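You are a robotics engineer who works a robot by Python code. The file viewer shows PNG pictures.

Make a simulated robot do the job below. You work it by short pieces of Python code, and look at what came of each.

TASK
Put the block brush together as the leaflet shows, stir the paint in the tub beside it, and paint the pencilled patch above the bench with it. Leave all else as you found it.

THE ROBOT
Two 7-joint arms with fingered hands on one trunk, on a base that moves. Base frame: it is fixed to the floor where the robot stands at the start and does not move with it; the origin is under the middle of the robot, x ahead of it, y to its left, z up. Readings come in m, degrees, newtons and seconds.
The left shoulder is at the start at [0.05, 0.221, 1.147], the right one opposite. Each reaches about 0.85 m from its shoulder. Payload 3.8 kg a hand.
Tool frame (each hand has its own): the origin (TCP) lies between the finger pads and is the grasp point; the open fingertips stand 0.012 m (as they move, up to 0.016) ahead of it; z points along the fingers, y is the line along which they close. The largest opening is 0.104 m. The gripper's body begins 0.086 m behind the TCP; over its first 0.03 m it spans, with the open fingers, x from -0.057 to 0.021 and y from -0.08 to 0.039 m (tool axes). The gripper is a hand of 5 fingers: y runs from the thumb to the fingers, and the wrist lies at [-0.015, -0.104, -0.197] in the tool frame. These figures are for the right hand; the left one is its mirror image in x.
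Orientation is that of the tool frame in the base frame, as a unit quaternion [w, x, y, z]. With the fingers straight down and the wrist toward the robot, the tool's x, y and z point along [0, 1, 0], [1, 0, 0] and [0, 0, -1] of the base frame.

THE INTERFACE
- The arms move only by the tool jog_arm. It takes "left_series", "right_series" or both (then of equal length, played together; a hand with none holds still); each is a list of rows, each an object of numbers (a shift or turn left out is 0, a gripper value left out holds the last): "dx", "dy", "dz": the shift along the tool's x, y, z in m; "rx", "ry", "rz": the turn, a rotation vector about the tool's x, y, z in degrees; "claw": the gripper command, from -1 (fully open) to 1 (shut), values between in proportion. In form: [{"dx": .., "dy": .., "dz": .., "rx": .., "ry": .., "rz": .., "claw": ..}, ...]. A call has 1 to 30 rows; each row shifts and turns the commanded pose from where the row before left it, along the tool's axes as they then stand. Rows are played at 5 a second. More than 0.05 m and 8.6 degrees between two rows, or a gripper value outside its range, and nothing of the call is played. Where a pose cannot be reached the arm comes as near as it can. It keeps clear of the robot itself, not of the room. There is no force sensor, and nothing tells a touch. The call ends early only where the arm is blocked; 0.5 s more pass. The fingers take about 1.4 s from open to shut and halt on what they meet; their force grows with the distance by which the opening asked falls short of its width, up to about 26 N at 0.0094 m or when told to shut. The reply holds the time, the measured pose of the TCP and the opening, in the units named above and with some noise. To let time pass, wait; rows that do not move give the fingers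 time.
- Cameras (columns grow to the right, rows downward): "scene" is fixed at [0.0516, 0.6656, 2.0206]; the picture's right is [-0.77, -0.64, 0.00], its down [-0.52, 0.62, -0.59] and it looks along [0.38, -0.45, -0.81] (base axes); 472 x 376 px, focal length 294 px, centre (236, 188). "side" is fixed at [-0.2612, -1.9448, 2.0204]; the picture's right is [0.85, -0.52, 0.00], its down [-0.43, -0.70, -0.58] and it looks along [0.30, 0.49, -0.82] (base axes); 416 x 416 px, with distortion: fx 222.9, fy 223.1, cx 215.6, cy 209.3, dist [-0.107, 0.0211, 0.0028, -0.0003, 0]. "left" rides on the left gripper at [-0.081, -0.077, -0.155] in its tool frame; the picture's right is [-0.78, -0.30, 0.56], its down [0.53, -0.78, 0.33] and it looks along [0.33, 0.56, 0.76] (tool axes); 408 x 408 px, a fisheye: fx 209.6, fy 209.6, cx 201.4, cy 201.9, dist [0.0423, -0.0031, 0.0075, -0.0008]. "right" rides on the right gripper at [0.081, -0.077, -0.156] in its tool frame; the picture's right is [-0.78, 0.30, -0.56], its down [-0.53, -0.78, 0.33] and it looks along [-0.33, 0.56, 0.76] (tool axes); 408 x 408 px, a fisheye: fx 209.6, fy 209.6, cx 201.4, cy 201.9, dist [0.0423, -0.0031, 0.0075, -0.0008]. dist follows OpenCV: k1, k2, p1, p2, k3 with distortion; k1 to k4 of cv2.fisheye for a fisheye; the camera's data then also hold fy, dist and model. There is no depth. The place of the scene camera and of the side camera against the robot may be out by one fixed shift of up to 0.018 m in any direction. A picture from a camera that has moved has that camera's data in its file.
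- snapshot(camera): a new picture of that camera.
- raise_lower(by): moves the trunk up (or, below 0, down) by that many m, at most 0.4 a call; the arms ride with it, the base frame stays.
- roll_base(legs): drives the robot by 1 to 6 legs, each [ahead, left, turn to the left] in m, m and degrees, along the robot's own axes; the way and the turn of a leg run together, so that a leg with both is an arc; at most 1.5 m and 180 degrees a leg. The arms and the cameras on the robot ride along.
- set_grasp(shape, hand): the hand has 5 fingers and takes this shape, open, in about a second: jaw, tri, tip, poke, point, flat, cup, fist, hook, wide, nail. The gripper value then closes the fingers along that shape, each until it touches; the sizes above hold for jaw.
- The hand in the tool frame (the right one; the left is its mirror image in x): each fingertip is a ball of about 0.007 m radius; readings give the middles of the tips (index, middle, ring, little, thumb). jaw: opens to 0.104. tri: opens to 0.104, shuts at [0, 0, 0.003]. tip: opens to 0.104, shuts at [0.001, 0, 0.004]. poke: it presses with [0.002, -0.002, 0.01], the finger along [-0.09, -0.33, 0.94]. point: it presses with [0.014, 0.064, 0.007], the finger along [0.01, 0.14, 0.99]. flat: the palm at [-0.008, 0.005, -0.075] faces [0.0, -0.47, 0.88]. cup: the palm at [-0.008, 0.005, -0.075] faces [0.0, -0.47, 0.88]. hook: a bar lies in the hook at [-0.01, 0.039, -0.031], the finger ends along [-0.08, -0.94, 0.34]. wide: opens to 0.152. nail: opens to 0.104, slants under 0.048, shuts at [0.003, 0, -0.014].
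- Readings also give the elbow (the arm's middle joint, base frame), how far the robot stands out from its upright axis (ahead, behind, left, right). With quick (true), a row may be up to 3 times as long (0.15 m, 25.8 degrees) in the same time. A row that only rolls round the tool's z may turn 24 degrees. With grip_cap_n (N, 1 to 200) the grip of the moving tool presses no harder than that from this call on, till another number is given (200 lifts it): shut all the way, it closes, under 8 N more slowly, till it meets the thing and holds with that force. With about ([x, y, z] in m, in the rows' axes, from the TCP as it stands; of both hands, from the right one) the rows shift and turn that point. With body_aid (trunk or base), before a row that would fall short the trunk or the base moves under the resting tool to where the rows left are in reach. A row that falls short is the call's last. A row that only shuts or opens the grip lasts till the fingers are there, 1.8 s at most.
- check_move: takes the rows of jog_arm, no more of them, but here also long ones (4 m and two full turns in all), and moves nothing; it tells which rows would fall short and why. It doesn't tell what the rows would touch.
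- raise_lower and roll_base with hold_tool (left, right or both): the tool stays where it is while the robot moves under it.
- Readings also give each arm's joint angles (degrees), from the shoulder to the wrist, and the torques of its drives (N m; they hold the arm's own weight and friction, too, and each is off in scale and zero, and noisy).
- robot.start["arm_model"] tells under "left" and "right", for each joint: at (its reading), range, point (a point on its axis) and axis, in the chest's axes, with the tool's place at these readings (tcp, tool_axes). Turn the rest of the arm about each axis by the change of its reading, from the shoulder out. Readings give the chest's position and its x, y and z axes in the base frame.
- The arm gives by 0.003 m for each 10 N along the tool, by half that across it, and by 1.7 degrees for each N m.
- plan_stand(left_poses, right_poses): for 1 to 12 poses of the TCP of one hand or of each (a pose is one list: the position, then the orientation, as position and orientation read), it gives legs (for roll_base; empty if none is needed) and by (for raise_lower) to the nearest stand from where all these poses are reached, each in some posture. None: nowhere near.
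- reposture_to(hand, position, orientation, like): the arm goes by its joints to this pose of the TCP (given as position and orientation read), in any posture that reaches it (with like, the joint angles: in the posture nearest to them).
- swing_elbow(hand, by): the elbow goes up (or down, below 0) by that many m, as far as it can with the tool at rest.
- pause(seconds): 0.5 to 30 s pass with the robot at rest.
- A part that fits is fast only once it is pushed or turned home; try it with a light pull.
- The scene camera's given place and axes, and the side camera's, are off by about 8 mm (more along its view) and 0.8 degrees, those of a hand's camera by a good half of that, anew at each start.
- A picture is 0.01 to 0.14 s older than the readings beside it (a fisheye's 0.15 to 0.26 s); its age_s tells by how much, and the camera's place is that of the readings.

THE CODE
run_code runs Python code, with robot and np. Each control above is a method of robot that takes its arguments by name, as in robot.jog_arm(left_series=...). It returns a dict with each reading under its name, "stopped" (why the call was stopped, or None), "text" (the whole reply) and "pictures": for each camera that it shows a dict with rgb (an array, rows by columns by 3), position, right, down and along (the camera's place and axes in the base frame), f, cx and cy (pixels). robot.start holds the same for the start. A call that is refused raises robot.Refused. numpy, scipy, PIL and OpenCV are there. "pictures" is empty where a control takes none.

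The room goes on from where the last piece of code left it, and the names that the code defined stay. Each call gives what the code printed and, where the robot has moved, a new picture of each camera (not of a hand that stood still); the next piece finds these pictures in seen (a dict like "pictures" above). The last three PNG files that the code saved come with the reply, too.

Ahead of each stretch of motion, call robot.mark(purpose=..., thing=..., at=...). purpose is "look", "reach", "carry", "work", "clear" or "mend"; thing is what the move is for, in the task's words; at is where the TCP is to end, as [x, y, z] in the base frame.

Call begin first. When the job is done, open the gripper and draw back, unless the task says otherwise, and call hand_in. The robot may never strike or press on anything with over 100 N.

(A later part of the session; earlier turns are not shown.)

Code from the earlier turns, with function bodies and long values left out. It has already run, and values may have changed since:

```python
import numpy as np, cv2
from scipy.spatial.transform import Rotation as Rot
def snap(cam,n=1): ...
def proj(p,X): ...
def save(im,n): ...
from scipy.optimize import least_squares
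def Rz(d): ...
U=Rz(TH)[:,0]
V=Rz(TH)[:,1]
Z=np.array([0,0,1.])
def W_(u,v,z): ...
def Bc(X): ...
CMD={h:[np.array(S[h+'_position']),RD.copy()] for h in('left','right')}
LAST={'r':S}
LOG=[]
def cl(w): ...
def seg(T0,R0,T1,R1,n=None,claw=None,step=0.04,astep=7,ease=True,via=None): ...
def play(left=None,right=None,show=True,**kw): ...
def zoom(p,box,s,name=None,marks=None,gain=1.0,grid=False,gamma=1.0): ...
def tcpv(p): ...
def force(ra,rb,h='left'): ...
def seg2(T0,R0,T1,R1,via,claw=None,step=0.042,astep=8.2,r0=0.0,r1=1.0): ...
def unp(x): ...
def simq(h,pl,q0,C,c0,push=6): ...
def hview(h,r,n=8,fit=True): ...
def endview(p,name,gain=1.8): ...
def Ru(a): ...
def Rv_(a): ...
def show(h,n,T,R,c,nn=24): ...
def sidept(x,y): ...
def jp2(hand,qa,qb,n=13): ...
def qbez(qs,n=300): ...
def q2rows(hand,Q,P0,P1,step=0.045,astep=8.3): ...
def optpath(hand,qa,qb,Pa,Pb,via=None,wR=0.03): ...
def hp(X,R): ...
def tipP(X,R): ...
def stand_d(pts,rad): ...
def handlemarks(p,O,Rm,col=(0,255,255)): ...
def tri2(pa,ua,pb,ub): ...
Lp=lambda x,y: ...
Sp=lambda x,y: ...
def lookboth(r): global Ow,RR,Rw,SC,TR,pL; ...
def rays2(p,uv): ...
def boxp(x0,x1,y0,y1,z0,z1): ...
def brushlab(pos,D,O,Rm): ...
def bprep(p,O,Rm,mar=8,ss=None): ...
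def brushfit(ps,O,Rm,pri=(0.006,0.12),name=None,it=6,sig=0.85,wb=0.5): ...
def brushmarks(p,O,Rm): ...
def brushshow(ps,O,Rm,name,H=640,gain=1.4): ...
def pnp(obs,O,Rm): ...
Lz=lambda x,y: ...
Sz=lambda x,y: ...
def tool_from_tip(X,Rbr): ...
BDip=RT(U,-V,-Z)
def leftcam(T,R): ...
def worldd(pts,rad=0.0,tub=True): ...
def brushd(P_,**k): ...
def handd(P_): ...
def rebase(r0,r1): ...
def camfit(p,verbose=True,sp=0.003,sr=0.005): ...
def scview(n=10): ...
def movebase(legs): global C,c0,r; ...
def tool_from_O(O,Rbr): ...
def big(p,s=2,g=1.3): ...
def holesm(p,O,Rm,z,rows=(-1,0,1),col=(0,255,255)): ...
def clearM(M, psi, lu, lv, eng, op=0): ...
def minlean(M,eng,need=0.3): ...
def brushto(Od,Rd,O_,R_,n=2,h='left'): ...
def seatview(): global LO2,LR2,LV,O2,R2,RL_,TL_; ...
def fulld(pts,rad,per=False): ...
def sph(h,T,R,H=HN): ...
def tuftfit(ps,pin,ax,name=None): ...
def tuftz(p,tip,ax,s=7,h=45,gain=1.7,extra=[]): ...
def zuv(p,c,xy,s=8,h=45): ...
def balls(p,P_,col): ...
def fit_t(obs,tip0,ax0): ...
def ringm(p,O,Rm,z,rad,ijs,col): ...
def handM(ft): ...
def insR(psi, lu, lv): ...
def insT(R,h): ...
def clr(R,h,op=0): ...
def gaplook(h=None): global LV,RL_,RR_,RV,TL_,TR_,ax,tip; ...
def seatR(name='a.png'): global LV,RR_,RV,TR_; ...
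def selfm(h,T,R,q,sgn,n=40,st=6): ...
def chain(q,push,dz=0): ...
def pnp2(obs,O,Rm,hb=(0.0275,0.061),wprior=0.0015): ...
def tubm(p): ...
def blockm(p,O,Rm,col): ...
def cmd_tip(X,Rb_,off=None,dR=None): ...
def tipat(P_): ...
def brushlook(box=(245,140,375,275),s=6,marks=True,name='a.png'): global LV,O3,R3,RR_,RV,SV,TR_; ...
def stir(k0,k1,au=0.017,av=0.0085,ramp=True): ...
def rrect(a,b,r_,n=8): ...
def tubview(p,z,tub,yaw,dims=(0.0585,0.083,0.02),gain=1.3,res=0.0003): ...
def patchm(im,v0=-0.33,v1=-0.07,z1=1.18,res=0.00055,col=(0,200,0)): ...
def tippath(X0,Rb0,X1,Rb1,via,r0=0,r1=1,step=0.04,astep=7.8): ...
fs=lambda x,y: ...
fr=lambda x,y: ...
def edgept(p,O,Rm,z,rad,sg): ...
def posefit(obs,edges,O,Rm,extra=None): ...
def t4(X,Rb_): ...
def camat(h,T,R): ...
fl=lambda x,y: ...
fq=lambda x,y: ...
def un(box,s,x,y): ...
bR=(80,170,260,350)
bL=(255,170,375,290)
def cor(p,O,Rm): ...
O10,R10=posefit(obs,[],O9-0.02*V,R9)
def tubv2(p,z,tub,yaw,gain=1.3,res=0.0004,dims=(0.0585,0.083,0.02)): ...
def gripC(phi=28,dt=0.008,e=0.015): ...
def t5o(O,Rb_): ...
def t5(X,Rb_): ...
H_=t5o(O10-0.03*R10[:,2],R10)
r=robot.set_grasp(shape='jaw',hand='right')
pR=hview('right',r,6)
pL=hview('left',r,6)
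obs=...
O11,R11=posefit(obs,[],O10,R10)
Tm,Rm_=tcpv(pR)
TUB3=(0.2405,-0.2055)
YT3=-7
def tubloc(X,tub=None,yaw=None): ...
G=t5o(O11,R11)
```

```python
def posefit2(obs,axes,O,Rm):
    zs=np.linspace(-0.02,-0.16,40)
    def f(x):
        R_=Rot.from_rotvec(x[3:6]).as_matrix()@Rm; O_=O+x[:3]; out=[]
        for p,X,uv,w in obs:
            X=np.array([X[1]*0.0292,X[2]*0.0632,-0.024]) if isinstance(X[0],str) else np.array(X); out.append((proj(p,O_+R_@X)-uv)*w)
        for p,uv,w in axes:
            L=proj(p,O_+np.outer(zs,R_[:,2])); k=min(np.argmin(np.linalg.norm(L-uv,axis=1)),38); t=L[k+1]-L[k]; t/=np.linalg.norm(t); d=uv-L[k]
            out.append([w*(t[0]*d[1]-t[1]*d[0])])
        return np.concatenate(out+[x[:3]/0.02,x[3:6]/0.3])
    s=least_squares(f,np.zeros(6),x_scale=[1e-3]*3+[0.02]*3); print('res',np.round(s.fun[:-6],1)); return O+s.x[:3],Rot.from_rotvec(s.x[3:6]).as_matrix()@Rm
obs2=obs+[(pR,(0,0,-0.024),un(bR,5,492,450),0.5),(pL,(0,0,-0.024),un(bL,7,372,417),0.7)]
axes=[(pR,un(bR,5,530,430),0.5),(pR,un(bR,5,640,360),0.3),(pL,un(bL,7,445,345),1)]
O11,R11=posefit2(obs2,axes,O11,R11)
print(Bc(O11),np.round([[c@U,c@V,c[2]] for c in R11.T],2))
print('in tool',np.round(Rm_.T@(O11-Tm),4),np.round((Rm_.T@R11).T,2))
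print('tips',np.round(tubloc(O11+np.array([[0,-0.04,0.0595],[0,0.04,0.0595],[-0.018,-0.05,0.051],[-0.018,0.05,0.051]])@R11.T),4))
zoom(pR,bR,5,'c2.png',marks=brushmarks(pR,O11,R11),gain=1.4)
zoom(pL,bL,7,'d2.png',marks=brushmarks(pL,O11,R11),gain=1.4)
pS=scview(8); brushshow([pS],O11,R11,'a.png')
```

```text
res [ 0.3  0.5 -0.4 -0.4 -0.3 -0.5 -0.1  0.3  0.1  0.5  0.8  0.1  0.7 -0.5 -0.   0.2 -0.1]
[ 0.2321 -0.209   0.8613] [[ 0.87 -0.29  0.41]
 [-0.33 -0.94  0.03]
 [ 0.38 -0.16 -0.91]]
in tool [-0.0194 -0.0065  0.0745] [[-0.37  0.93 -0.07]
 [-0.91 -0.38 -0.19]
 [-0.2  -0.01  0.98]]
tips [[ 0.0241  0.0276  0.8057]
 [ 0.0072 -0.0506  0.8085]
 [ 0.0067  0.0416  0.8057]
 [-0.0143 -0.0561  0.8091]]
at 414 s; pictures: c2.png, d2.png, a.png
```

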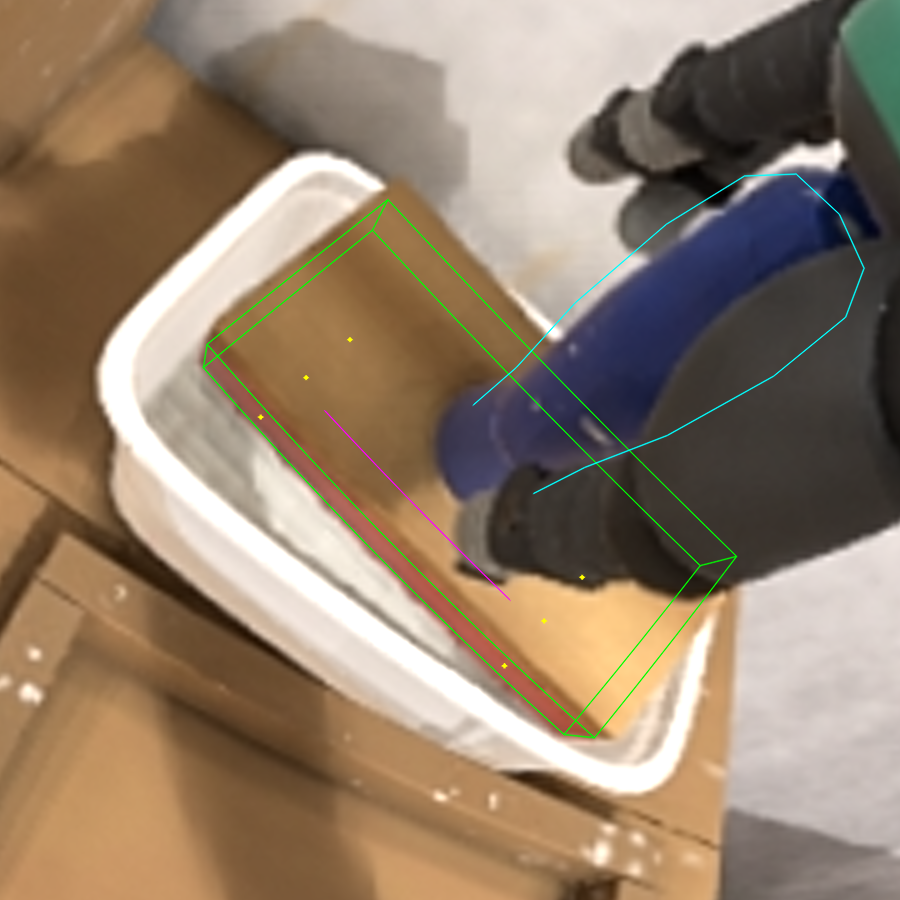

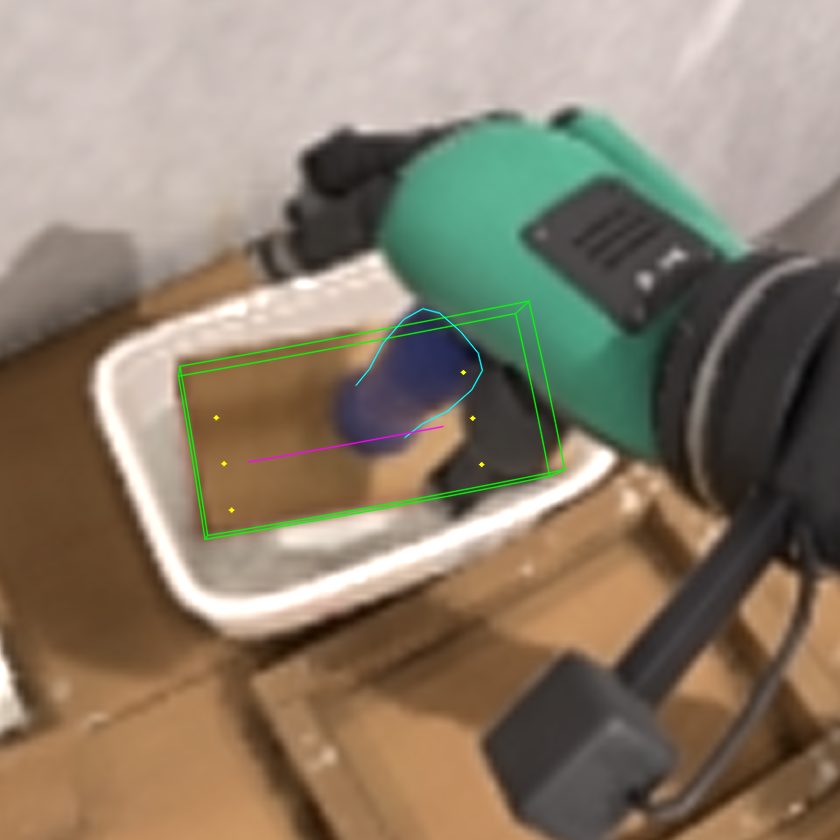

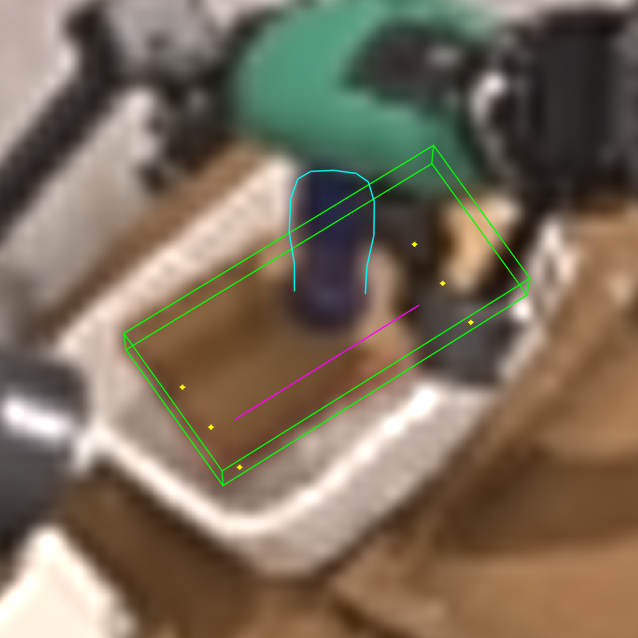

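```python
BO5,BR5=gripC(26,0.008,0.012)
T0,R0=CMD['right']
off=T0-Tm   # command minus camera-based pose
print(np.round(off,4))
G=t5o(O11,R11); Hh=t5o(O11-0.022*R11[:,2]+0.004*R11[:,0],R11)
pl=seg2(T0,R0,Hh[0],Hh[1],[T0-0.012*R11[:,2]+0.022*R11[:,1]],claw=cl(0.076),step=0.012,astep=6,r1=0.8)
for P_ in pl:
    R_=P_[1]; print(np.round(Bc(P_[0]),3),'tail',np.round(R_.T@(O11-0.15*R11[:,2]-P_[0]),3),'root',np.round(R_.T@(O11-0.024*R11[:,2]-P_[0]),3))
```

```text
[-0.0018 -0.0021  0.0019]
[ 0.203 -0.201  0.937] tail [ 0.023 -0.001 -0.065] root [-0.009 -0.003  0.057]
[ 0.203 -0.209  0.932] tail [ 0.034  0.    -0.067] root [-0.004 -0.002  0.053]
[ 0.205 -0.212  0.924] tail [ 0.043 -0.001 -0.072] root [-0.002 -0.002  0.045]
[ 0.209 -0.214  0.916] tail [ 0.05  -0.002 -0.078] root [-0.    -0.003  0.037]
[ 0.212 -0.215  0.908] tail [ 0.057 -0.004 -0.085] root [ 0.002 -0.004  0.028]
[ 0.216 -0.216  0.9  ] tail [ 0.06  -0.004 -0.092] root [ 0.005 -0.004  0.021]
at 414 s; pictures: none, as the robot has not moved
```

```python
robot.mark(purpose='mend',thing='block brush',at=[float(x) for x in G[0]])
r=play(right=pl+[[pl[-1][0],pl[-1][1],None]])
print(r['right_gripper_width'],r['right_fingertips'])
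pR=hview('right',r,6); pL=hview('left',r,6)
bR=(70,150,260,340)
zoom(pR,bR,5,'c2.png',marks=brushmarks(pR,O11,R11),gain=1.5)
zoom(pL,bL,7,'d2.png',marks=brushmarks(pL,O11,R11),gain=1.4)
```

```text
t 416.0 stopped None chest [0.2641, 0.2806, 1.1523] base [0.2521, 0.2808, 9.0]
right B [ 0.2177 -0.2147  0.8998] err mm [ 2.   1.3 -0.6] deg [ 0.27 -0.03 -0.27] w 0.0742 q [28.7, 37.8, -27.8, 111.7, 5.8, -54.5, 65.6]
0.0742 [[0.0059, 0.045, 0.0037], [-0.0113, 0.0456, 0.0045], [-0.0278, 0.0458, 0.0], [-0.0418, 0.0432, -0.014], [0.0, -0.0456, 0.0031]]
right few feats 4
left feats 23 med 0.12 shift [-1.4  2.  -2.1] [ 0.01 -0.03 -0.11]
at 416 s; pictures: scene, right, side, c2.png, d2.png
```

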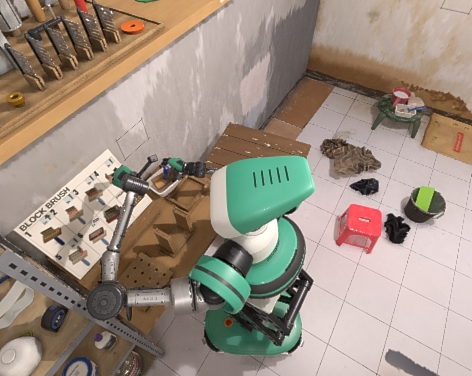

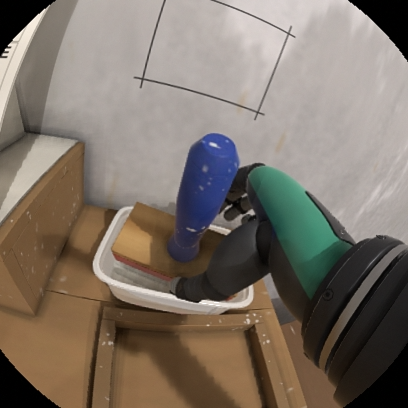

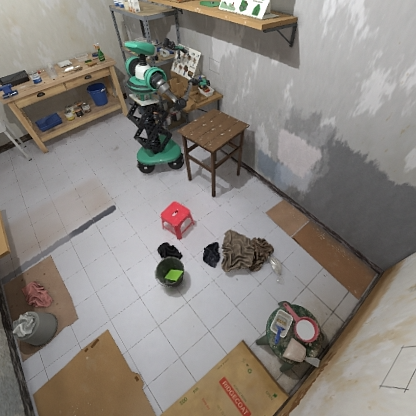

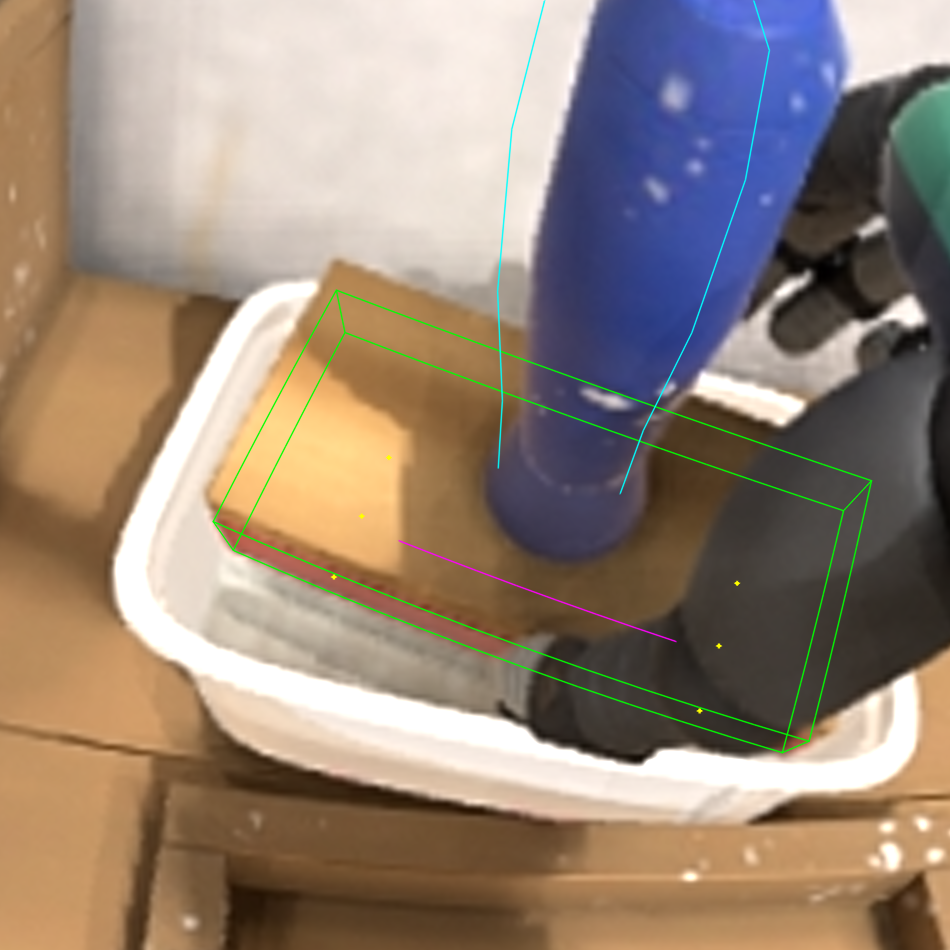

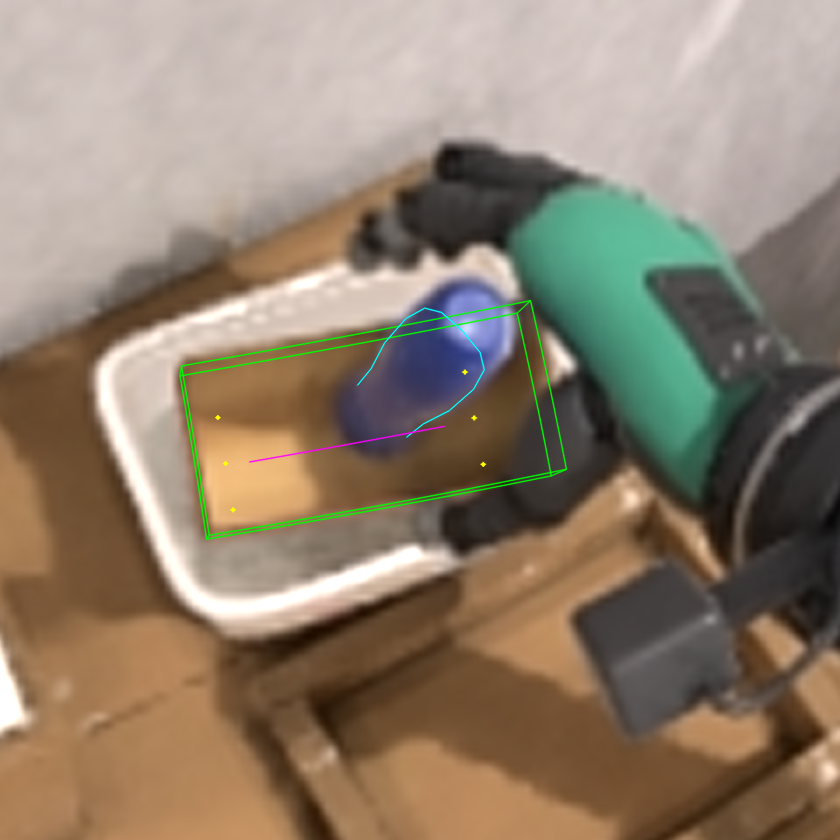

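```python
obs=[(pR,('c',1,-1),un(bR,5,336,258),1),(pR,('c',-1,-1),un(bR,5,206,498),1),(pR,(0,0,-0.024),un(bR,5,567,492),0.6),
     (pL,('c',1,-1),un(bL,7,183,358),1),(pL,('c',-1,-1),un(bL,7,211,527),1),(pL,(0,0,-0.024),un(bL,7,376,415),0.7),(pL,(0,0,-0.144),un(bL,7,472,311),1)]
axes=[(pR,un(bR,5,605,380),0.7),(pR,un(bR,5,664,210),0.7),(pR,un(bR,5,712,40),0.7)]
O12,R12=posefit2(obs,axes,O11,R11)
print(Bc(O12),np.round([[c@U,c@V,c[2]] for c in R12.T],2))
Tm,Rm_=tcpv(pR); print(Bc(Tm),Bc(np.array(r['right_position'])),'in tool',np.round(Rm_.T@(O12-Tm),4),np.round((Rm_.T@R12).T,2))
tp=np.array(r['right_fingertips']); tw=Tm+tp@Rm_.T
print('tips in brush',np.round((tw-O12)@R12,4).tolist())
print('tufts',np.round(tubloc(O12+np.array([[0,-0.04,0.0595],[0,0.04,0.0595],[-0.018,-0.05,0.051],[-0.018,0.05,0.051]])@R12.T),4))
zoom(pR,(70,110,280,320),4.5,'c2.png',marks=brushmarks(pR,O12,R12)+[(proj(pR,tw),(255,0,0))],gain=1.5)
zoom(pL,bL,7,'d2.png',marks=brushmarks(pL,O12,R12)+[(proj(pL,tw),(255,0,0))],gain=1.4)
```

```text
res [-0.   0.7 -0.2 -0.6 -0.1 -0.7  0.6  0.1  0.8  0.2  0.8 -0.5 -0.7  0.5  0.4  0.6 -0.8]
[ 0.2315 -0.2096  0.8604] [[ 0.88 -0.29  0.37]
 [-0.31 -0.95  0.  ]
 [ 0.35 -0.12 -0.93]]
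[ 0.2176 -0.2143  0.8991] [ 0.2177 -0.2147  0.8998] in tool [-0.0083 -0.0052  0.0402] [[-0.01  1.    0.04]
 [-0.91  0.01 -0.41]
 [-0.41 -0.04  0.91]]
tips in brush [[0.0484, 0.0026, -0.0413], [0.0492, 0.018, -0.0335], [0.0493, 0.0349, -0.0308], [0.0462, 0.0533, -0.0377], [-0.0421, 0.0073, -0.0354]]
tufts [[ 0.0207  0.0296  0.805 ]
 [ 0.0053 -0.0489  0.8053]
 [ 0.0032  0.0433  0.8062]
 [-0.0161 -0.0548  0.8066]]
at 416 s; pictures: c2.png, d2.png
```

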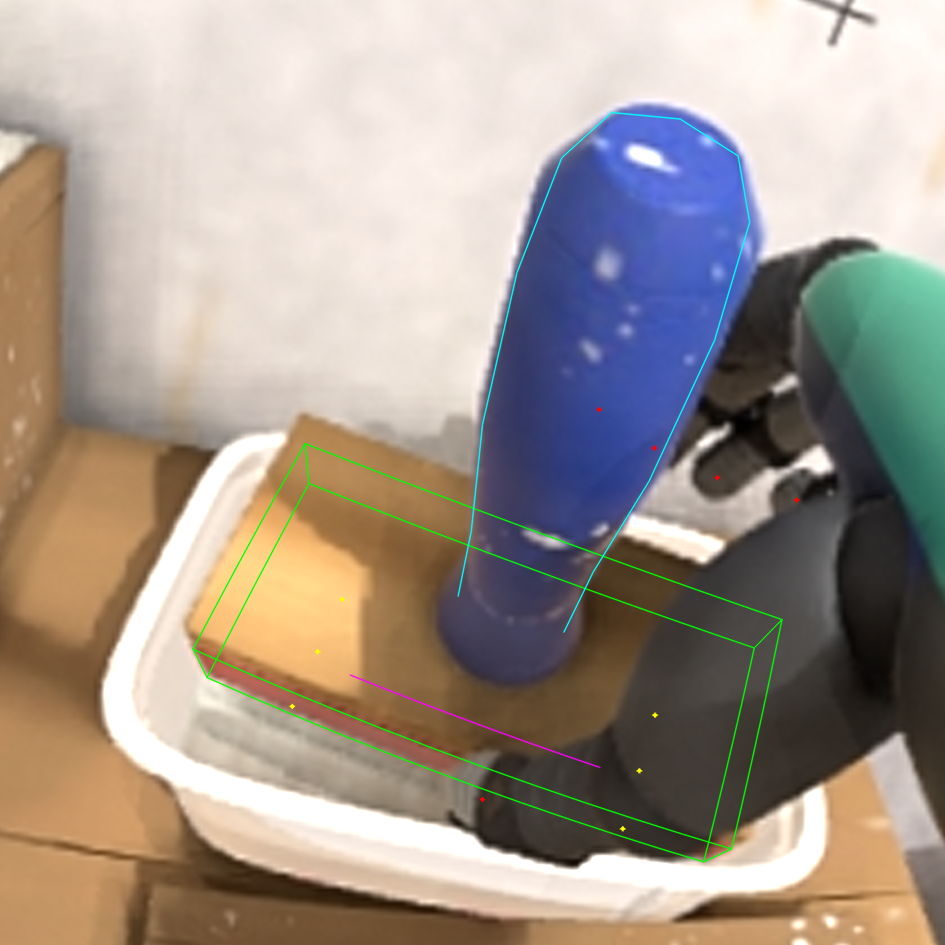

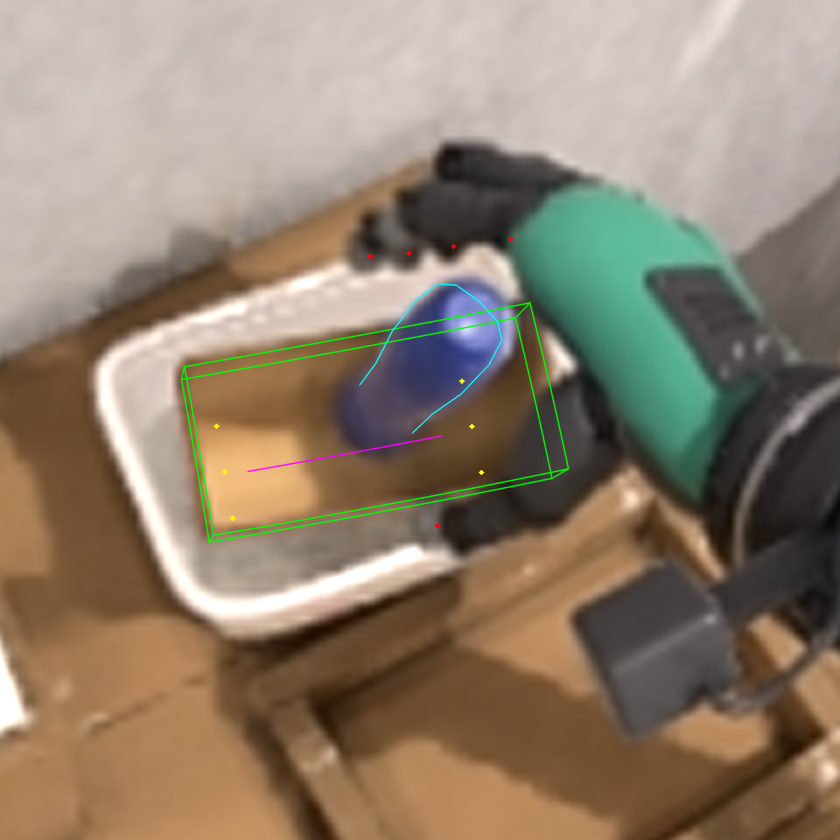

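```python
BO5,BR5=gripC(25,0.0085,0.010)
G=t5o(O12,R12)
for w,oy in((0.0584,0),(0.068,0.002),(0.074,0.005)):
    tips=np.array([[0.006,w/2+.0075,0.004],[-0.011,w/2+.0075,0.004],[-0.027,w/2+.008,0],[-0.042,w/2+.007,-0.014],[0,-w/2-.0075,0.003]])
    X=G[0]+oy*G[1][:,1]+tips@G[1].T
    print(w,np.round(tubloc(X)[-1],4),np.round((X-O12)@R12,4).tolist())
# rim inner edge from pictures
save(np.hstack([tubv2(p,0.857,TUB3,YT3,g,res=0.0003) for p,g in((pL,1.0),(pR,1.0))]),'b.png')
```

```text
0.0584 [-0.0495 -0.0073  0.8613] [[0.0367, 0.0041, -0.0171], [0.0367, 0.0195, -0.0099], [0.0372, 0.0357, -0.0068], [0.0362, 0.0552, -0.0132], [-0.0367, 0.01, -0.0155]]
0.068 [-0.052  -0.0068  0.8603] [[0.0435, 0.0041, -0.0171], [0.0435, 0.0195, -0.0099], [0.044, 0.0357, -0.0068], [0.043, 0.0552, -0.0132], [-0.0395, 0.01, -0.0155]]
0.074 [-0.052  -0.0068  0.8603] [[0.0495, 0.0041, -0.0171], [0.0495, 0.0195, -0.0099], [0.05, 0.0357, -0.0068], [0.049, 0.0552, -0.0132], [-0.0395, 0.01, -0.0155]]
at 416 s; pictures: b.png
```

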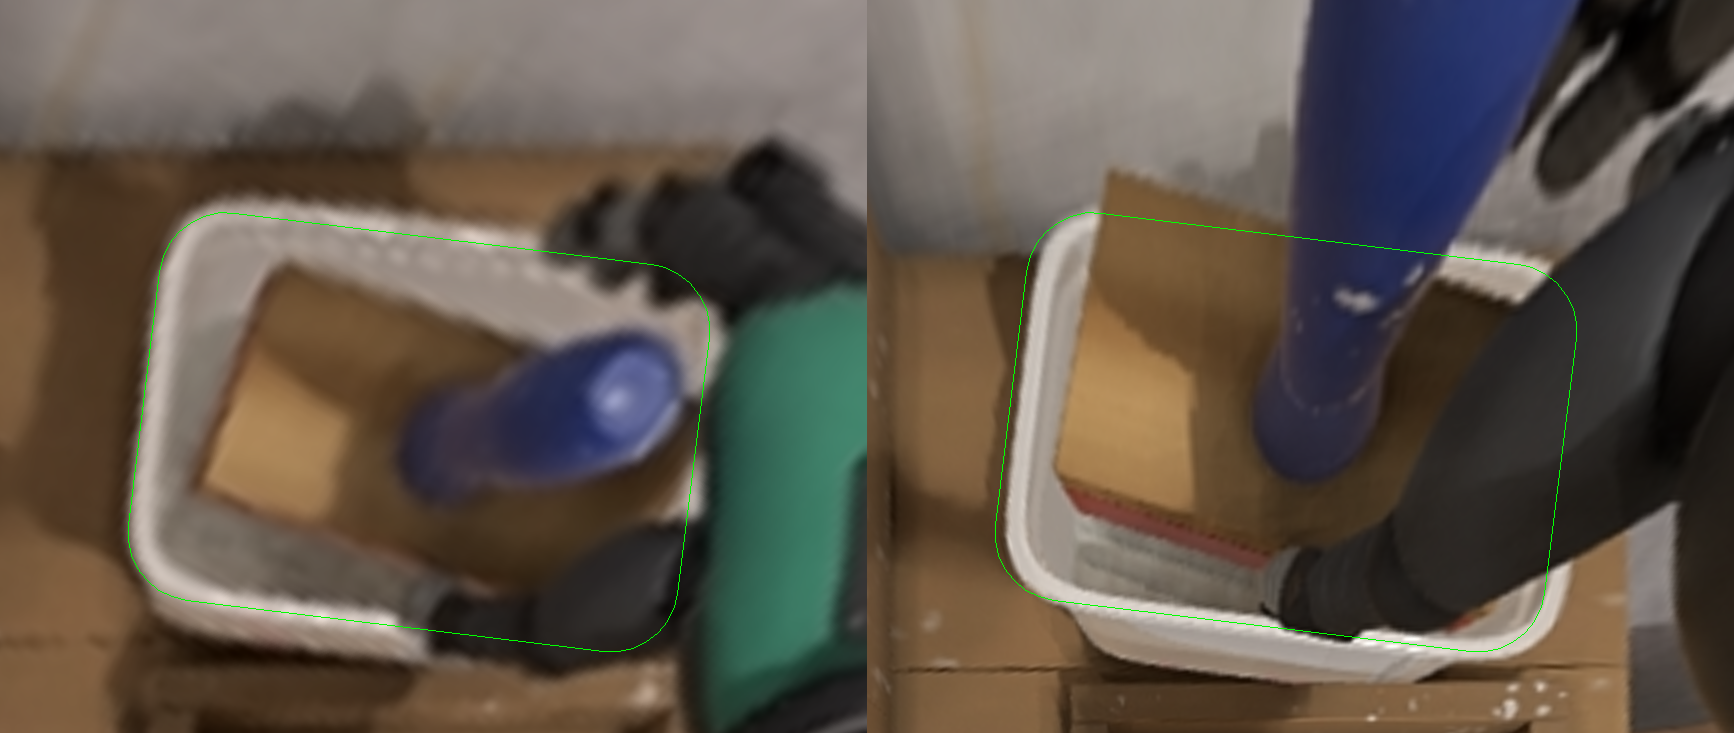

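```python
T0,R0=CMD['right']
err=np.array(r['right_position'])-T0
Tg=G[0]+0.0015*G[1][:,1]-0.6*err
pl=seg(T0,R0,Tg,G[1],n=4,claw=cl(0.068))
robot.mark(purpose='mend',thing='block brush',at=[float(x) for x in G[0]])
r0=r
r=play(right=pl+[[Tg,G[1],None]])
print(r['right_gripper_width'],r['right_fingertips'],force(r0,r,'right'))
pR=hview('right',r,6); pL=hview('left',r,6)
Tm,Rm_=tcpv(pR); tp=np.array(r['right_fingertips']); tw=Tm+tp@Rm_.T
print('tips in brush',np.round((tw-O12)@R12,4).tolist())
zoom(pR,(70,110,280,320),4.5,'c2.png',marks=brushmarks(pR,O12,R12)+[(proj(pR,tw),(255,0,0))],gain=1.5)
zoom(pL,bL,7,'d2.png',marks=brushmarks(pL,O12,R12)+[(proj(pL,tw),(255,0,0))],gain=1.4)
```

```text
t 417.5 stopped None chest [0.264, 0.2808, 1.1523] base [0.2521, 0.2809, 9.0]
right B [ 0.2233 -0.2179  0.879 ] err mm [1.6 1.4 0.7] deg [ 0.35 -0.17  0.14] w 0.0671 q [28.9, 37.7, -27.9, 107.8, 9.2, -51.3, 64.3]
0.0671 [[0.0048, 0.0411, 0.0042], [-0.0112, 0.0418, 0.004], [-0.0274, 0.0428, 0.0005], [-0.0431, 0.0436, -0.013], [0.0004, -0.0397, 0.0038]] [-1.3  0.4  4.4]
right few feats 3
left feats 22 med 0.11 shift [-1.7  1.7 -1.8] [ 0.02 -0.04 -0.12]
tips in brush [[0.0436, 0.0049, -0.0171], [0.0443, 0.0194, -0.0104], [0.0453, 0.0356, -0.0067], [0.0461, 0.0556, -0.0121], [-0.0372, 0.0089, -0.0154]]
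at 418 s; pictures: scene, right, side, c2.png, d2.png
```

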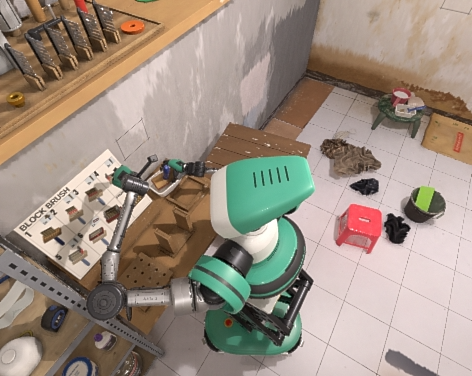

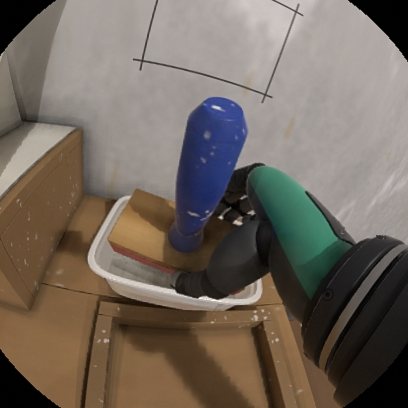

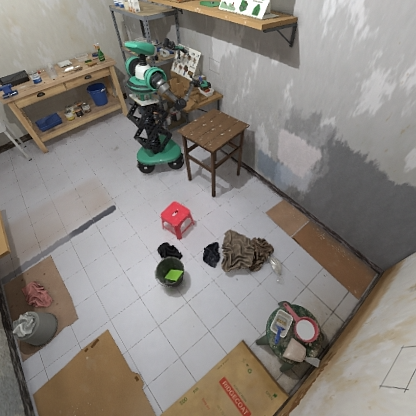

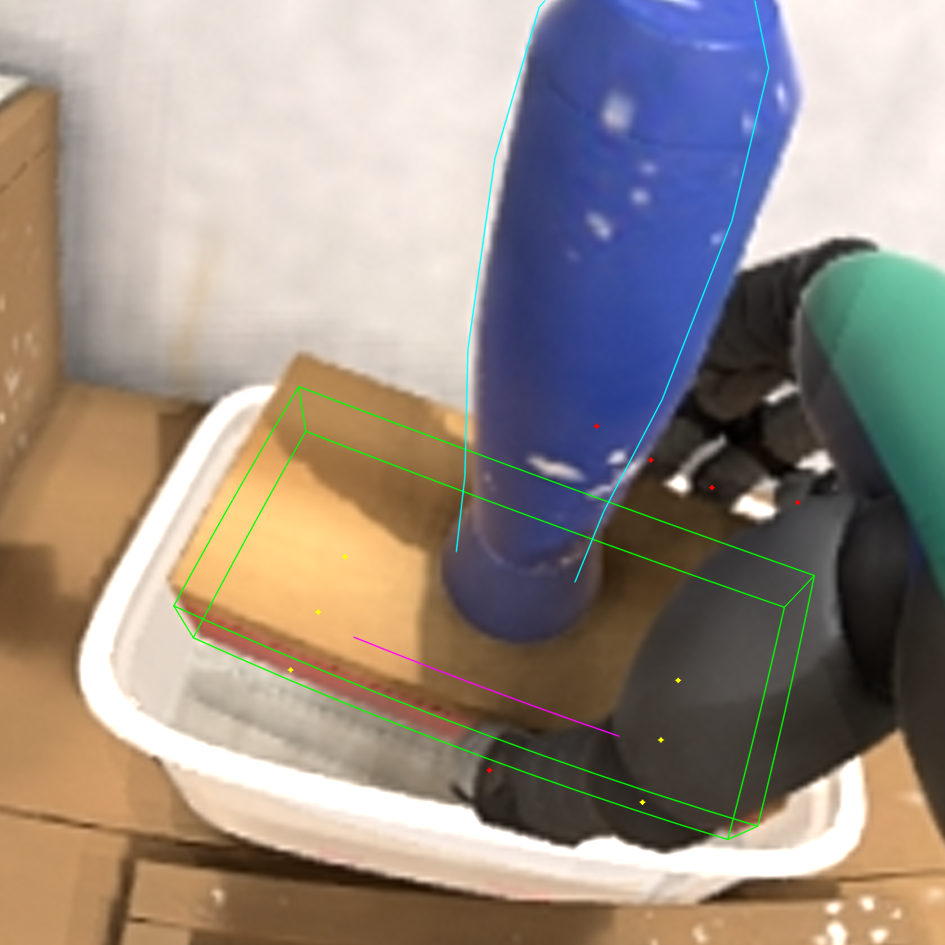

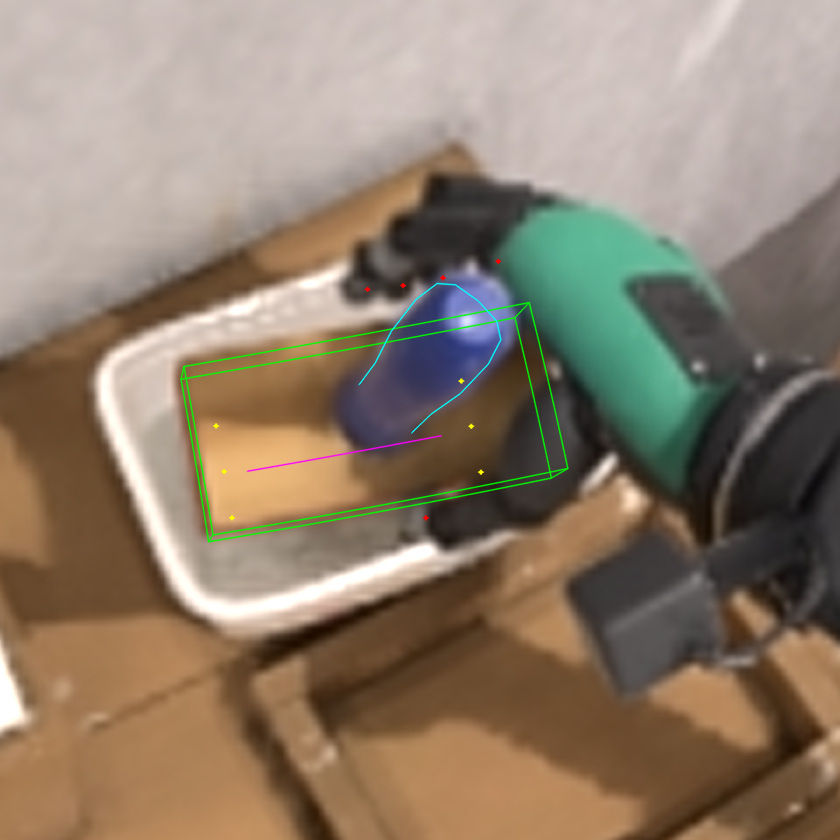

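```python
T0,R0=CMD['right']
T1=T0-0.002*R0[:,1]
r0=r
r=play(right=[[T1,R0,cl(0.049)],[T1,R0,None],[T1,R0,None],[T1,R0,None]],grip_cap_n=200)
print(r['right_gripper_width'],r['right_fingertips'],force(r0,r,'right'))
p1=snap('right',1)
r2=robot.pause(seconds=1.0); print(r2['right_gripper_width'],r2['right_fingertips']); r=r2; LAST['r']=r
pR=hview('right',r,6); pL=hview('left',r,6)
Tm,Rm_=tcpv(pR); tp=np.array(r['right_fingertips']); tw=Tm+tp@Rm_.T
bR=(70,80,280,320)
zoom(pR,bR,4,'c2.png',marks=brushmarks(pR,O12,R12)+[(proj(pR,tw),(255,0,0))],gain=1.5)
zoom(pL,bL,7,'d2.png',marks=brushmarks(pL,O12,R12)+[(proj(pL,tw),(255,0,0))],gain=1.4)
```

```text
t 418.8 stopped None chest [0.2635, 0.2813, 1.1522] base [0.2521, 0.2808, 9.0]
right B [ 0.222  -0.2183  0.8788] err mm [2.  0.4 1.2] deg [ 0.31 -0.33  0.19] w 0.0513 q [28.4, 37.7, -27.9, 108.2, 8.7, -51.3, 64.5]
0.0513 [[0.0054, 0.0321, 0.0044], [-0.0111, 0.0337, 0.0038], [-0.027, 0.0328, -0.0002], [-0.0434, 0.0334, -0.0116], [0.0017, -0.036, 0.0032]] [ 3.1  0.8 -1.6]
0.0534 [[0.0054, 0.0321, 0.0044], [-0.0111, 0.0337, 0.0038], [-0.027, 0.0328, -0.0002], [-0.0428, 0.032, -0.012], [0.0021, -0.0376, 0.0031]]
right few feats 3
left feats 22 med 0.1 shift [-1.1  2.  -1.7] [-0.   -0.01 -0.09]
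at 420 s; pictures: scene, right, side, c2.png, d2.png
```

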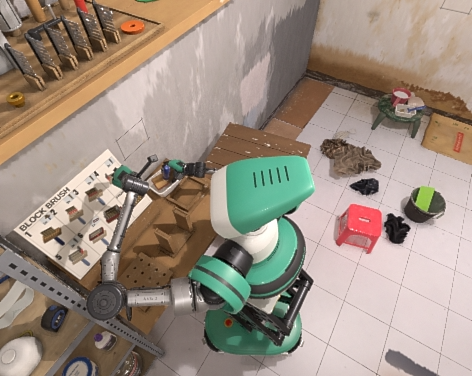

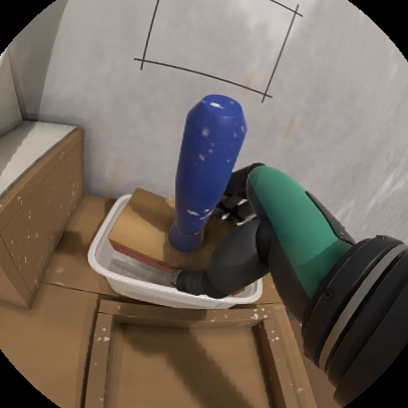

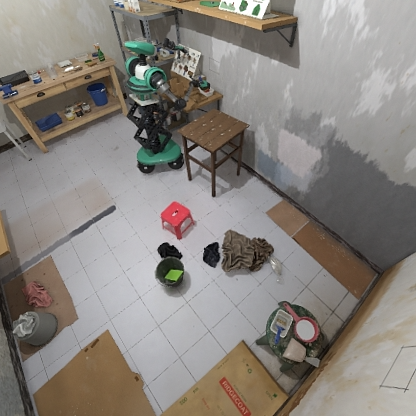

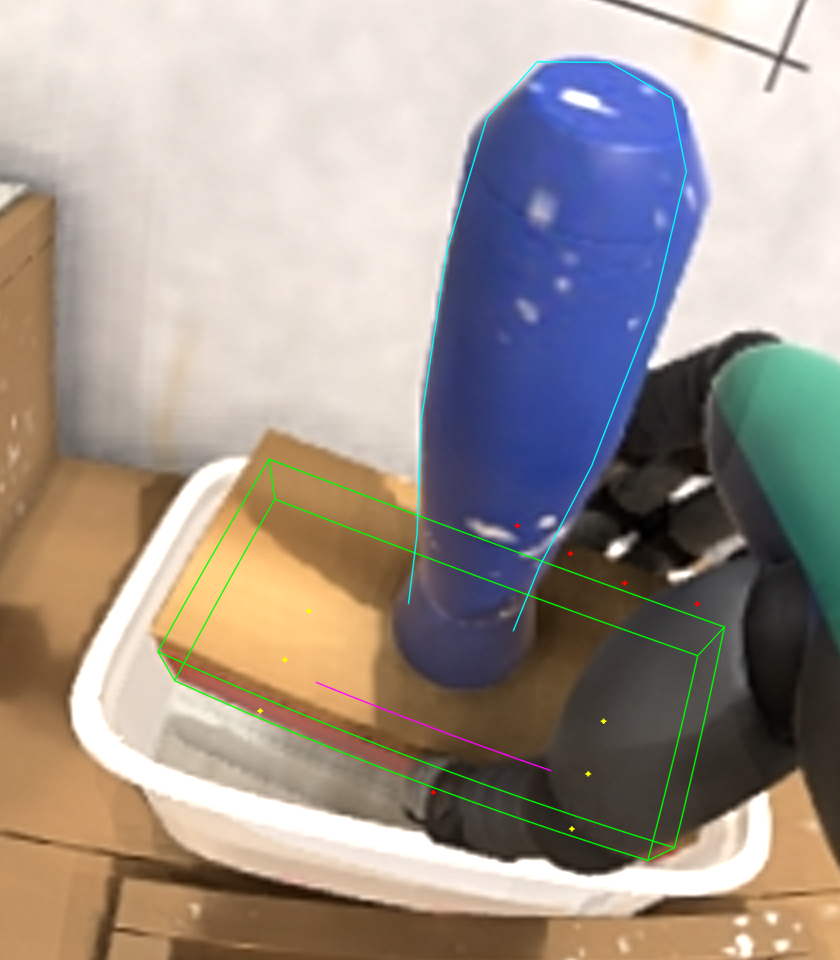

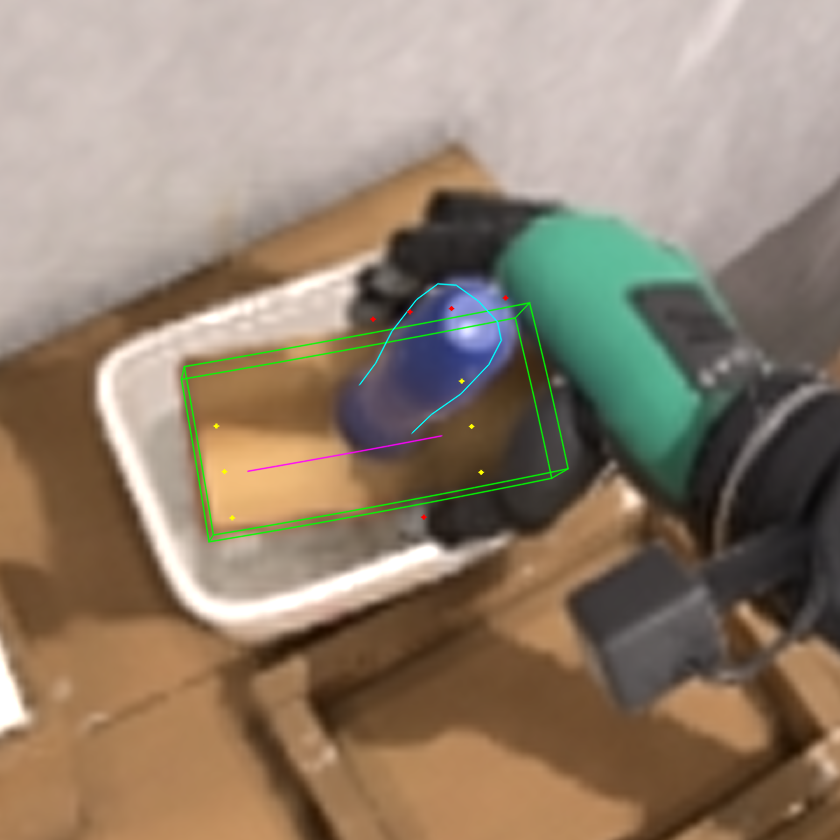

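```python
last=None
for d,c in LOG:
    w=d['left_gripper_width']
    if 0.045<w<0.065 and d['left_shape']=='jaw' and d['time_s']>250:
        print(d['time_s'],w,d['left_fingertips'])
```

```text
276.8 0.0533 [[-0.0058, 0.0329, 0.0043], [0.0113, 0.0329, 0.0038], [0.0281, 0.0326, -0.0003], [0.0419, 0.0402, -0.012], [-0.0006, -0.0365, 0.0038]]
277.8 0.0533 [[-0.0058, 0.0329, 0.0043], [0.0113, 0.0329, 0.0038], [0.0269, 0.0329, 0.0002], [0.0419, 0.0402, -0.012], [-0.0015, -0.0369, 0.0029]]
281.1 0.0533 [[-0.0058, 0.0329, 0.0043], [0.0113, 0.0329, 0.0038], [0.0289, 0.0329, 0.0004], [0.0417, 0.0416, -0.0123], [-0.0001, -0.0365, 0.0029]]
282.9 0.0533 [[-0.0058, 0.0329, 0.0043], [0.0113, 0.0329, 0.0038], [0.0289, 0.0329, 0.0004], [0.0417, 0.0416, -0.0123], [-0.0001, -0.0365, 0.0029]]
284.4 0.0535 [[-0.0058, 0.0329, 0.0043], [0.0113, 0.0329, 0.0038], [0.0289, 0.0329, 0.0004], [0.0417, 0.0416, -0.0123], [-0.0001, -0.0365, 0.0029]]
304.7 0.0535 [[-0.0056, 0.0333, 0.0035], [0.0109, 0.0332, 0.0043], [0.027, 0.0336, -0.0001], [0.0425, 0.0395, -0.0114], [-0.0006, -0.0363, 0.0024]]
307.4 0.0535 [[-0.0045, 0.0324, 0.0045], [0.0109, 0.0332, 0.0043], [0.0279, 0.0347, 0.0002], [0.0425, 0.0395, -0.0114], [-0.0016, -0.0377, 0.0027]]
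310.6 0.0539 [[-0.0045, 0.0324, 0.0045], [0.0109, 0.0332, 0.0043], [0.0279, 0.0347, 0.0002], [0.0425, 0.0395, -0.0114], [-0.0016, -0.0377, 0.0027]]
312.0 0.0537 [[-0.006, 0.0326, 0.004], [0.0109, 0.0332, 0.0043], [0.027, 0.0338, 0.0002], [0.0425, 0.0395, -0.0114], [0.0002, -0.0374, 0.0023]]
313.0 0.0536 [[-0.006, 0.0326, 0.004], [0.0109, 0.0332, 0.0043], [0.027, 0.0338, 0.0002], [0.0425, 0.0395, -0.0114], [0.0002, -0.0374, 0.0023]]
313.4 0.0536 [[-0.006, 0.0326, 0.004], [0.0109, 0.0332, 0.0043], [0.027, 0.0338, 0.0002], [0.0425, 0.0395, -0.0114], [0.0002, -0.0374, 0.0023]]
362.6 0.0526 [[-0.0068, 0.0343, 0.0032], [0.0112, 0.0337, 0.0031], [0.0287, 0.0337, -0.0002], [0.0427, 0.0305, -0.0127], [-0.0009, -0.0364, 0.0029]]
366.2 0.0534 [[-0.0068, 0.0343, 0.0032], [0.0112, 0.0337, 0.0031], [0.0261, 0.0342, 0.0], [0.0427, 0.0305, -0.0127], [0.0002, -0.0359, 0.0029]]
367.6 0.0534 [[-0.0068, 0.0343, 0.0032], [0.0112, 0.0337, 0.0031], [0.0261, 0.0342, 0.0], [0.0427, 0.0305, -0.0127], [0.0002, -0.0359, 0.0029]]
369.3 0.0534 [[-0.0068, 0.0343, 0.0032], [0.0112, 0.0337, 0.0031], [0.0261, 0.0342, 0.0], [0.0427, 0.0305, -0.0127], [0.0002, -0.0359, 0.0029]]
at 420 s; pictures: none, as the robot has not moved
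```

```python
obs=[(pR,('c',1,-1),un(bR,4,270,428),1),(pR,('c',-1,-1),un(bR,4,151,633),1),(pR,(0,0,-0.024),un(bR,4,465,627),0.6),(pR,(0,0,-0.144),un(bR,4,607,103),0.25),
     (pL,('c',1,-1),un(bL,7,184,357),1),(pL,('c',-1,-1),un(bL,7,211,526),1),(pL,(0,0,-0.024),un(bL,7,377,417),0.7),(pL,(0,0,-0.144),un(bL,7,475,312),1)]
axes=[(pR,un(bR,4,502,520),0.7),(pR,un(bR,4,540,370),0.7),(pR,un(bR,4,585,190),0.7)]
O13,R13=posefit2(obs,axes,O12,R12)
print(Bc(O13),np.round([[c@U,c@V,c[2]] for c in R13.T],2))
Tm,Rm_=tcpv(pR); BO5n=Rm_.T@(O13-Tm); BR5n=Rm_.T@R13
print('in tool',np.round(BO5n,4),np.round(BR5n.T,3),'nominal',np.round(BO5,4),np.round(BR5.T,3))
print('tips in brush',np.round((tw-O13)@R13,4).tolist())
print('tufts',np.round(tubloc(O13+np.array([[0,-0.04,0.0595],[0,0.04,0.0595],[-0.018,-0.05,0.051],[-0.018,0.05,0.051]])@R13.T),4))
print(np.round(Bc(Tm),4),np.round(Bc(np.array(r['right_position'])),4),np.round(Bc(CMD['right'][0]),4))
RG0=pR
```

```text
res [-0.2  0.4 -0.6 -1.   0.6 -0.8 -0.3  1.9  1.6  0.3  2.   0.5  1.7 -0.7 -0.1 -0.7  0.9  0.5 -0.2]
[ 0.2275 -0.2109  0.8639] [[ 0.89 -0.29  0.35]
 [-0.31 -0.95  0.01]
 [ 0.33 -0.12 -0.94]]
in tool [ 0.0014 -0.0027  0.0169] [[-0.011  1.     0.021]
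 [-0.9   -0.001 -0.436]
 [-0.436 -0.023  0.899]] nominal [0.0025 0.     0.0213] [[ 0.     1.     0.   ]
 [-0.906  0.    -0.423]
 [-0.423  0.     0.906]]
tips in brush [[0.0345, 0.0018, -0.0138], [0.0362, 0.0169, -0.0071], [0.0354, 0.033, -0.0038], [0.0345, 0.0524, -0.0075], [-0.0352, 0.0054, -0.0119]]
tufts [[ 0.0161  0.0275  0.8077]
 [ 0.0005 -0.051   0.8087]
 [-0.0014  0.0412  0.8092]
 [-0.021  -0.0569  0.8104]]
[ 0.222  -0.218   0.8785] [ 0.2221 -0.2184  0.879 ] [ 0.22   -0.2187  0.8776]
at 420 s; pictures: none, as the robot has not moved
```

```python
print(np.round(Rm_.T@(O12-Tm),4))
BO5=np.array([0.002,-0.002,0.020]); BR5=BR5n
def tipof(P_): return P_[0]+P_[1]@(BO5+BR5[:,2]*0.0595), P_[1]@BR5
X0,Rb0=tipof(CMD['right']); print(np.round(Bc(X0),4))
def tseg(X0,Rb0,X1,Rb1,**kw): return [t5(p[0],p[1])[:2]+[p[2]] for p in seg(X0,Rb0,X1,Rb1,**kw)]
Xa=W_(0.257,-0.200,0.8125); Ra=Rz(-7)@Rv_(-12)@BDip
Xb=W_(0.286,-0.177,0.8125); Rb1=Rz(-1.3)@Rv_(-10)@BDip
print(np.round([[c@U,c@V,c[2]] for c in Ra.T],2))
T0,R0=CMD['right']
pl=[[T0,R0,cl(0.045)]]+tseg(X0,Rb0,Xa,Ra,n=4,ease=False,via=[X0+0.008*Z])+tseg(Xa,Ra,Xb,Rb1,n=8,ease=False)
C=np.array(r['chest axes']).T; c0=np.array(r['chest position'])
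for P_,(q,e,m) in zip(pl,simq('right',pl,r['right_joint angles'],C,c0)): print(np.round(Bc(P_[0]),3),np.round(q),round(m),np.round(Bc(P_[0]+np.array([[0,0.07,-0.04],[0,-0.045,0.005],[-0.043,0.04,-0.012]])@P_[1].T),3).tolist())
```

```text
[ 0.0018 -0.0009  0.022 ]
[ 0.2467 -0.218   0.805 ]
[[ 0.97 -0.12  0.21]
 [-0.12 -0.99 -0.  ]
 [ 0.21 -0.03 -0.98]]
[ 0.22  -0.219  0.878] [ 28.  38. -28. 109.   9. -52.  64.] 35 [[0.264, -0.251, 0.937], [0.182, -0.204, 0.857], [0.244, -0.273, 0.886]]
[ 0.224 -0.218  0.883] [ 31.  40. -29. 107.  16. -51.  61.] 37 [[0.272, -0.249, 0.941], [0.185, -0.206, 0.864], [0.251, -0.271, 0.89]]
[ 0.23  -0.215  0.886] [ 34.  40. -30. 104.  24. -51.  57.] 40 [[0.281, -0.244, 0.942], [0.19, -0.204, 0.868], [0.26, -0.267, 0.891]]
[ 0.235 -0.212  0.887] [ 38.  41. -31. 101.  30. -50.  52.] 43 [[0.29, -0.239, 0.941], [0.194, -0.203, 0.871], [0.268, -0.262, 0.891]]
[ 0.241 -0.209  0.888] [ 41.  41. -32.  98.  37. -50.  47.] 46 [[0.299, -0.233, 0.939], [0.199, -0.201, 0.873], [0.277, -0.257, 0.889]]
[ 0.246 -0.206  0.888] [ 42.  40. -33.  96.  38. -50.  46.] 48 [[0.303, -0.23, 0.939], [0.203, -0.199, 0.873], [0.281, -0.254, 0.889]]
[ 0.25  -0.203  0.888] [ 43.  39. -33.  95.  39. -50.  44.] 49 [[0.308, -0.227, 0.939], [0.207, -0.197, 0.874], [0.286, -0.251, 0.889]]
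[ 0.254 -0.201  0.888] [ 44.  39. -34.  94.  41. -50.  43.] 50 [[0.312, -0.223, 0.938], [0.211, -0.195, 0.874], [0.291, -0.248, 0.889]]
[ 0.258 -0.198  0.888] [ 45.  38. -34.  92.  42. -50.  41.] 52 [[0.317, -0.22, 0.938], [0.215, -0.193, 0.874], [0.295, -0.245, 0.889]]
[ 0.262 -0.195  0.888] [ 46.  37. -35.  90.  43. -50.  40.] 54 [[0.322, -0.216, 0.938], [0.219, -0.191, 0.874], [0.3, -0.242, 0.889]]
[ 0.266 -0.193  0.888] [ 48.  36. -35.  89.  44. -50.  38.] 55 [[0.326, -0.213, 0.938], [0.223, -0.188, 0.875], [0.305, -0.238, 0.889]]
[ 0.27  -0.19   0.888] [ 49.  36. -36.  87.  45. -50.  37.] 57 [[0.331, -0.21, 0.938], [0.227, -0.186, 0.875], [0.309, -0.235, 0.888]]
[ 0.274 -0.187  0.888] [ 50.  35. -36.  86.  46. -50.  35.] 58 [[0.335, -0.206, 0.937], [0.231, -0.184, 0.875], [0.314, -0.232, 0.888]]
at 420 s; pictures: none, as the robot has not moved
```

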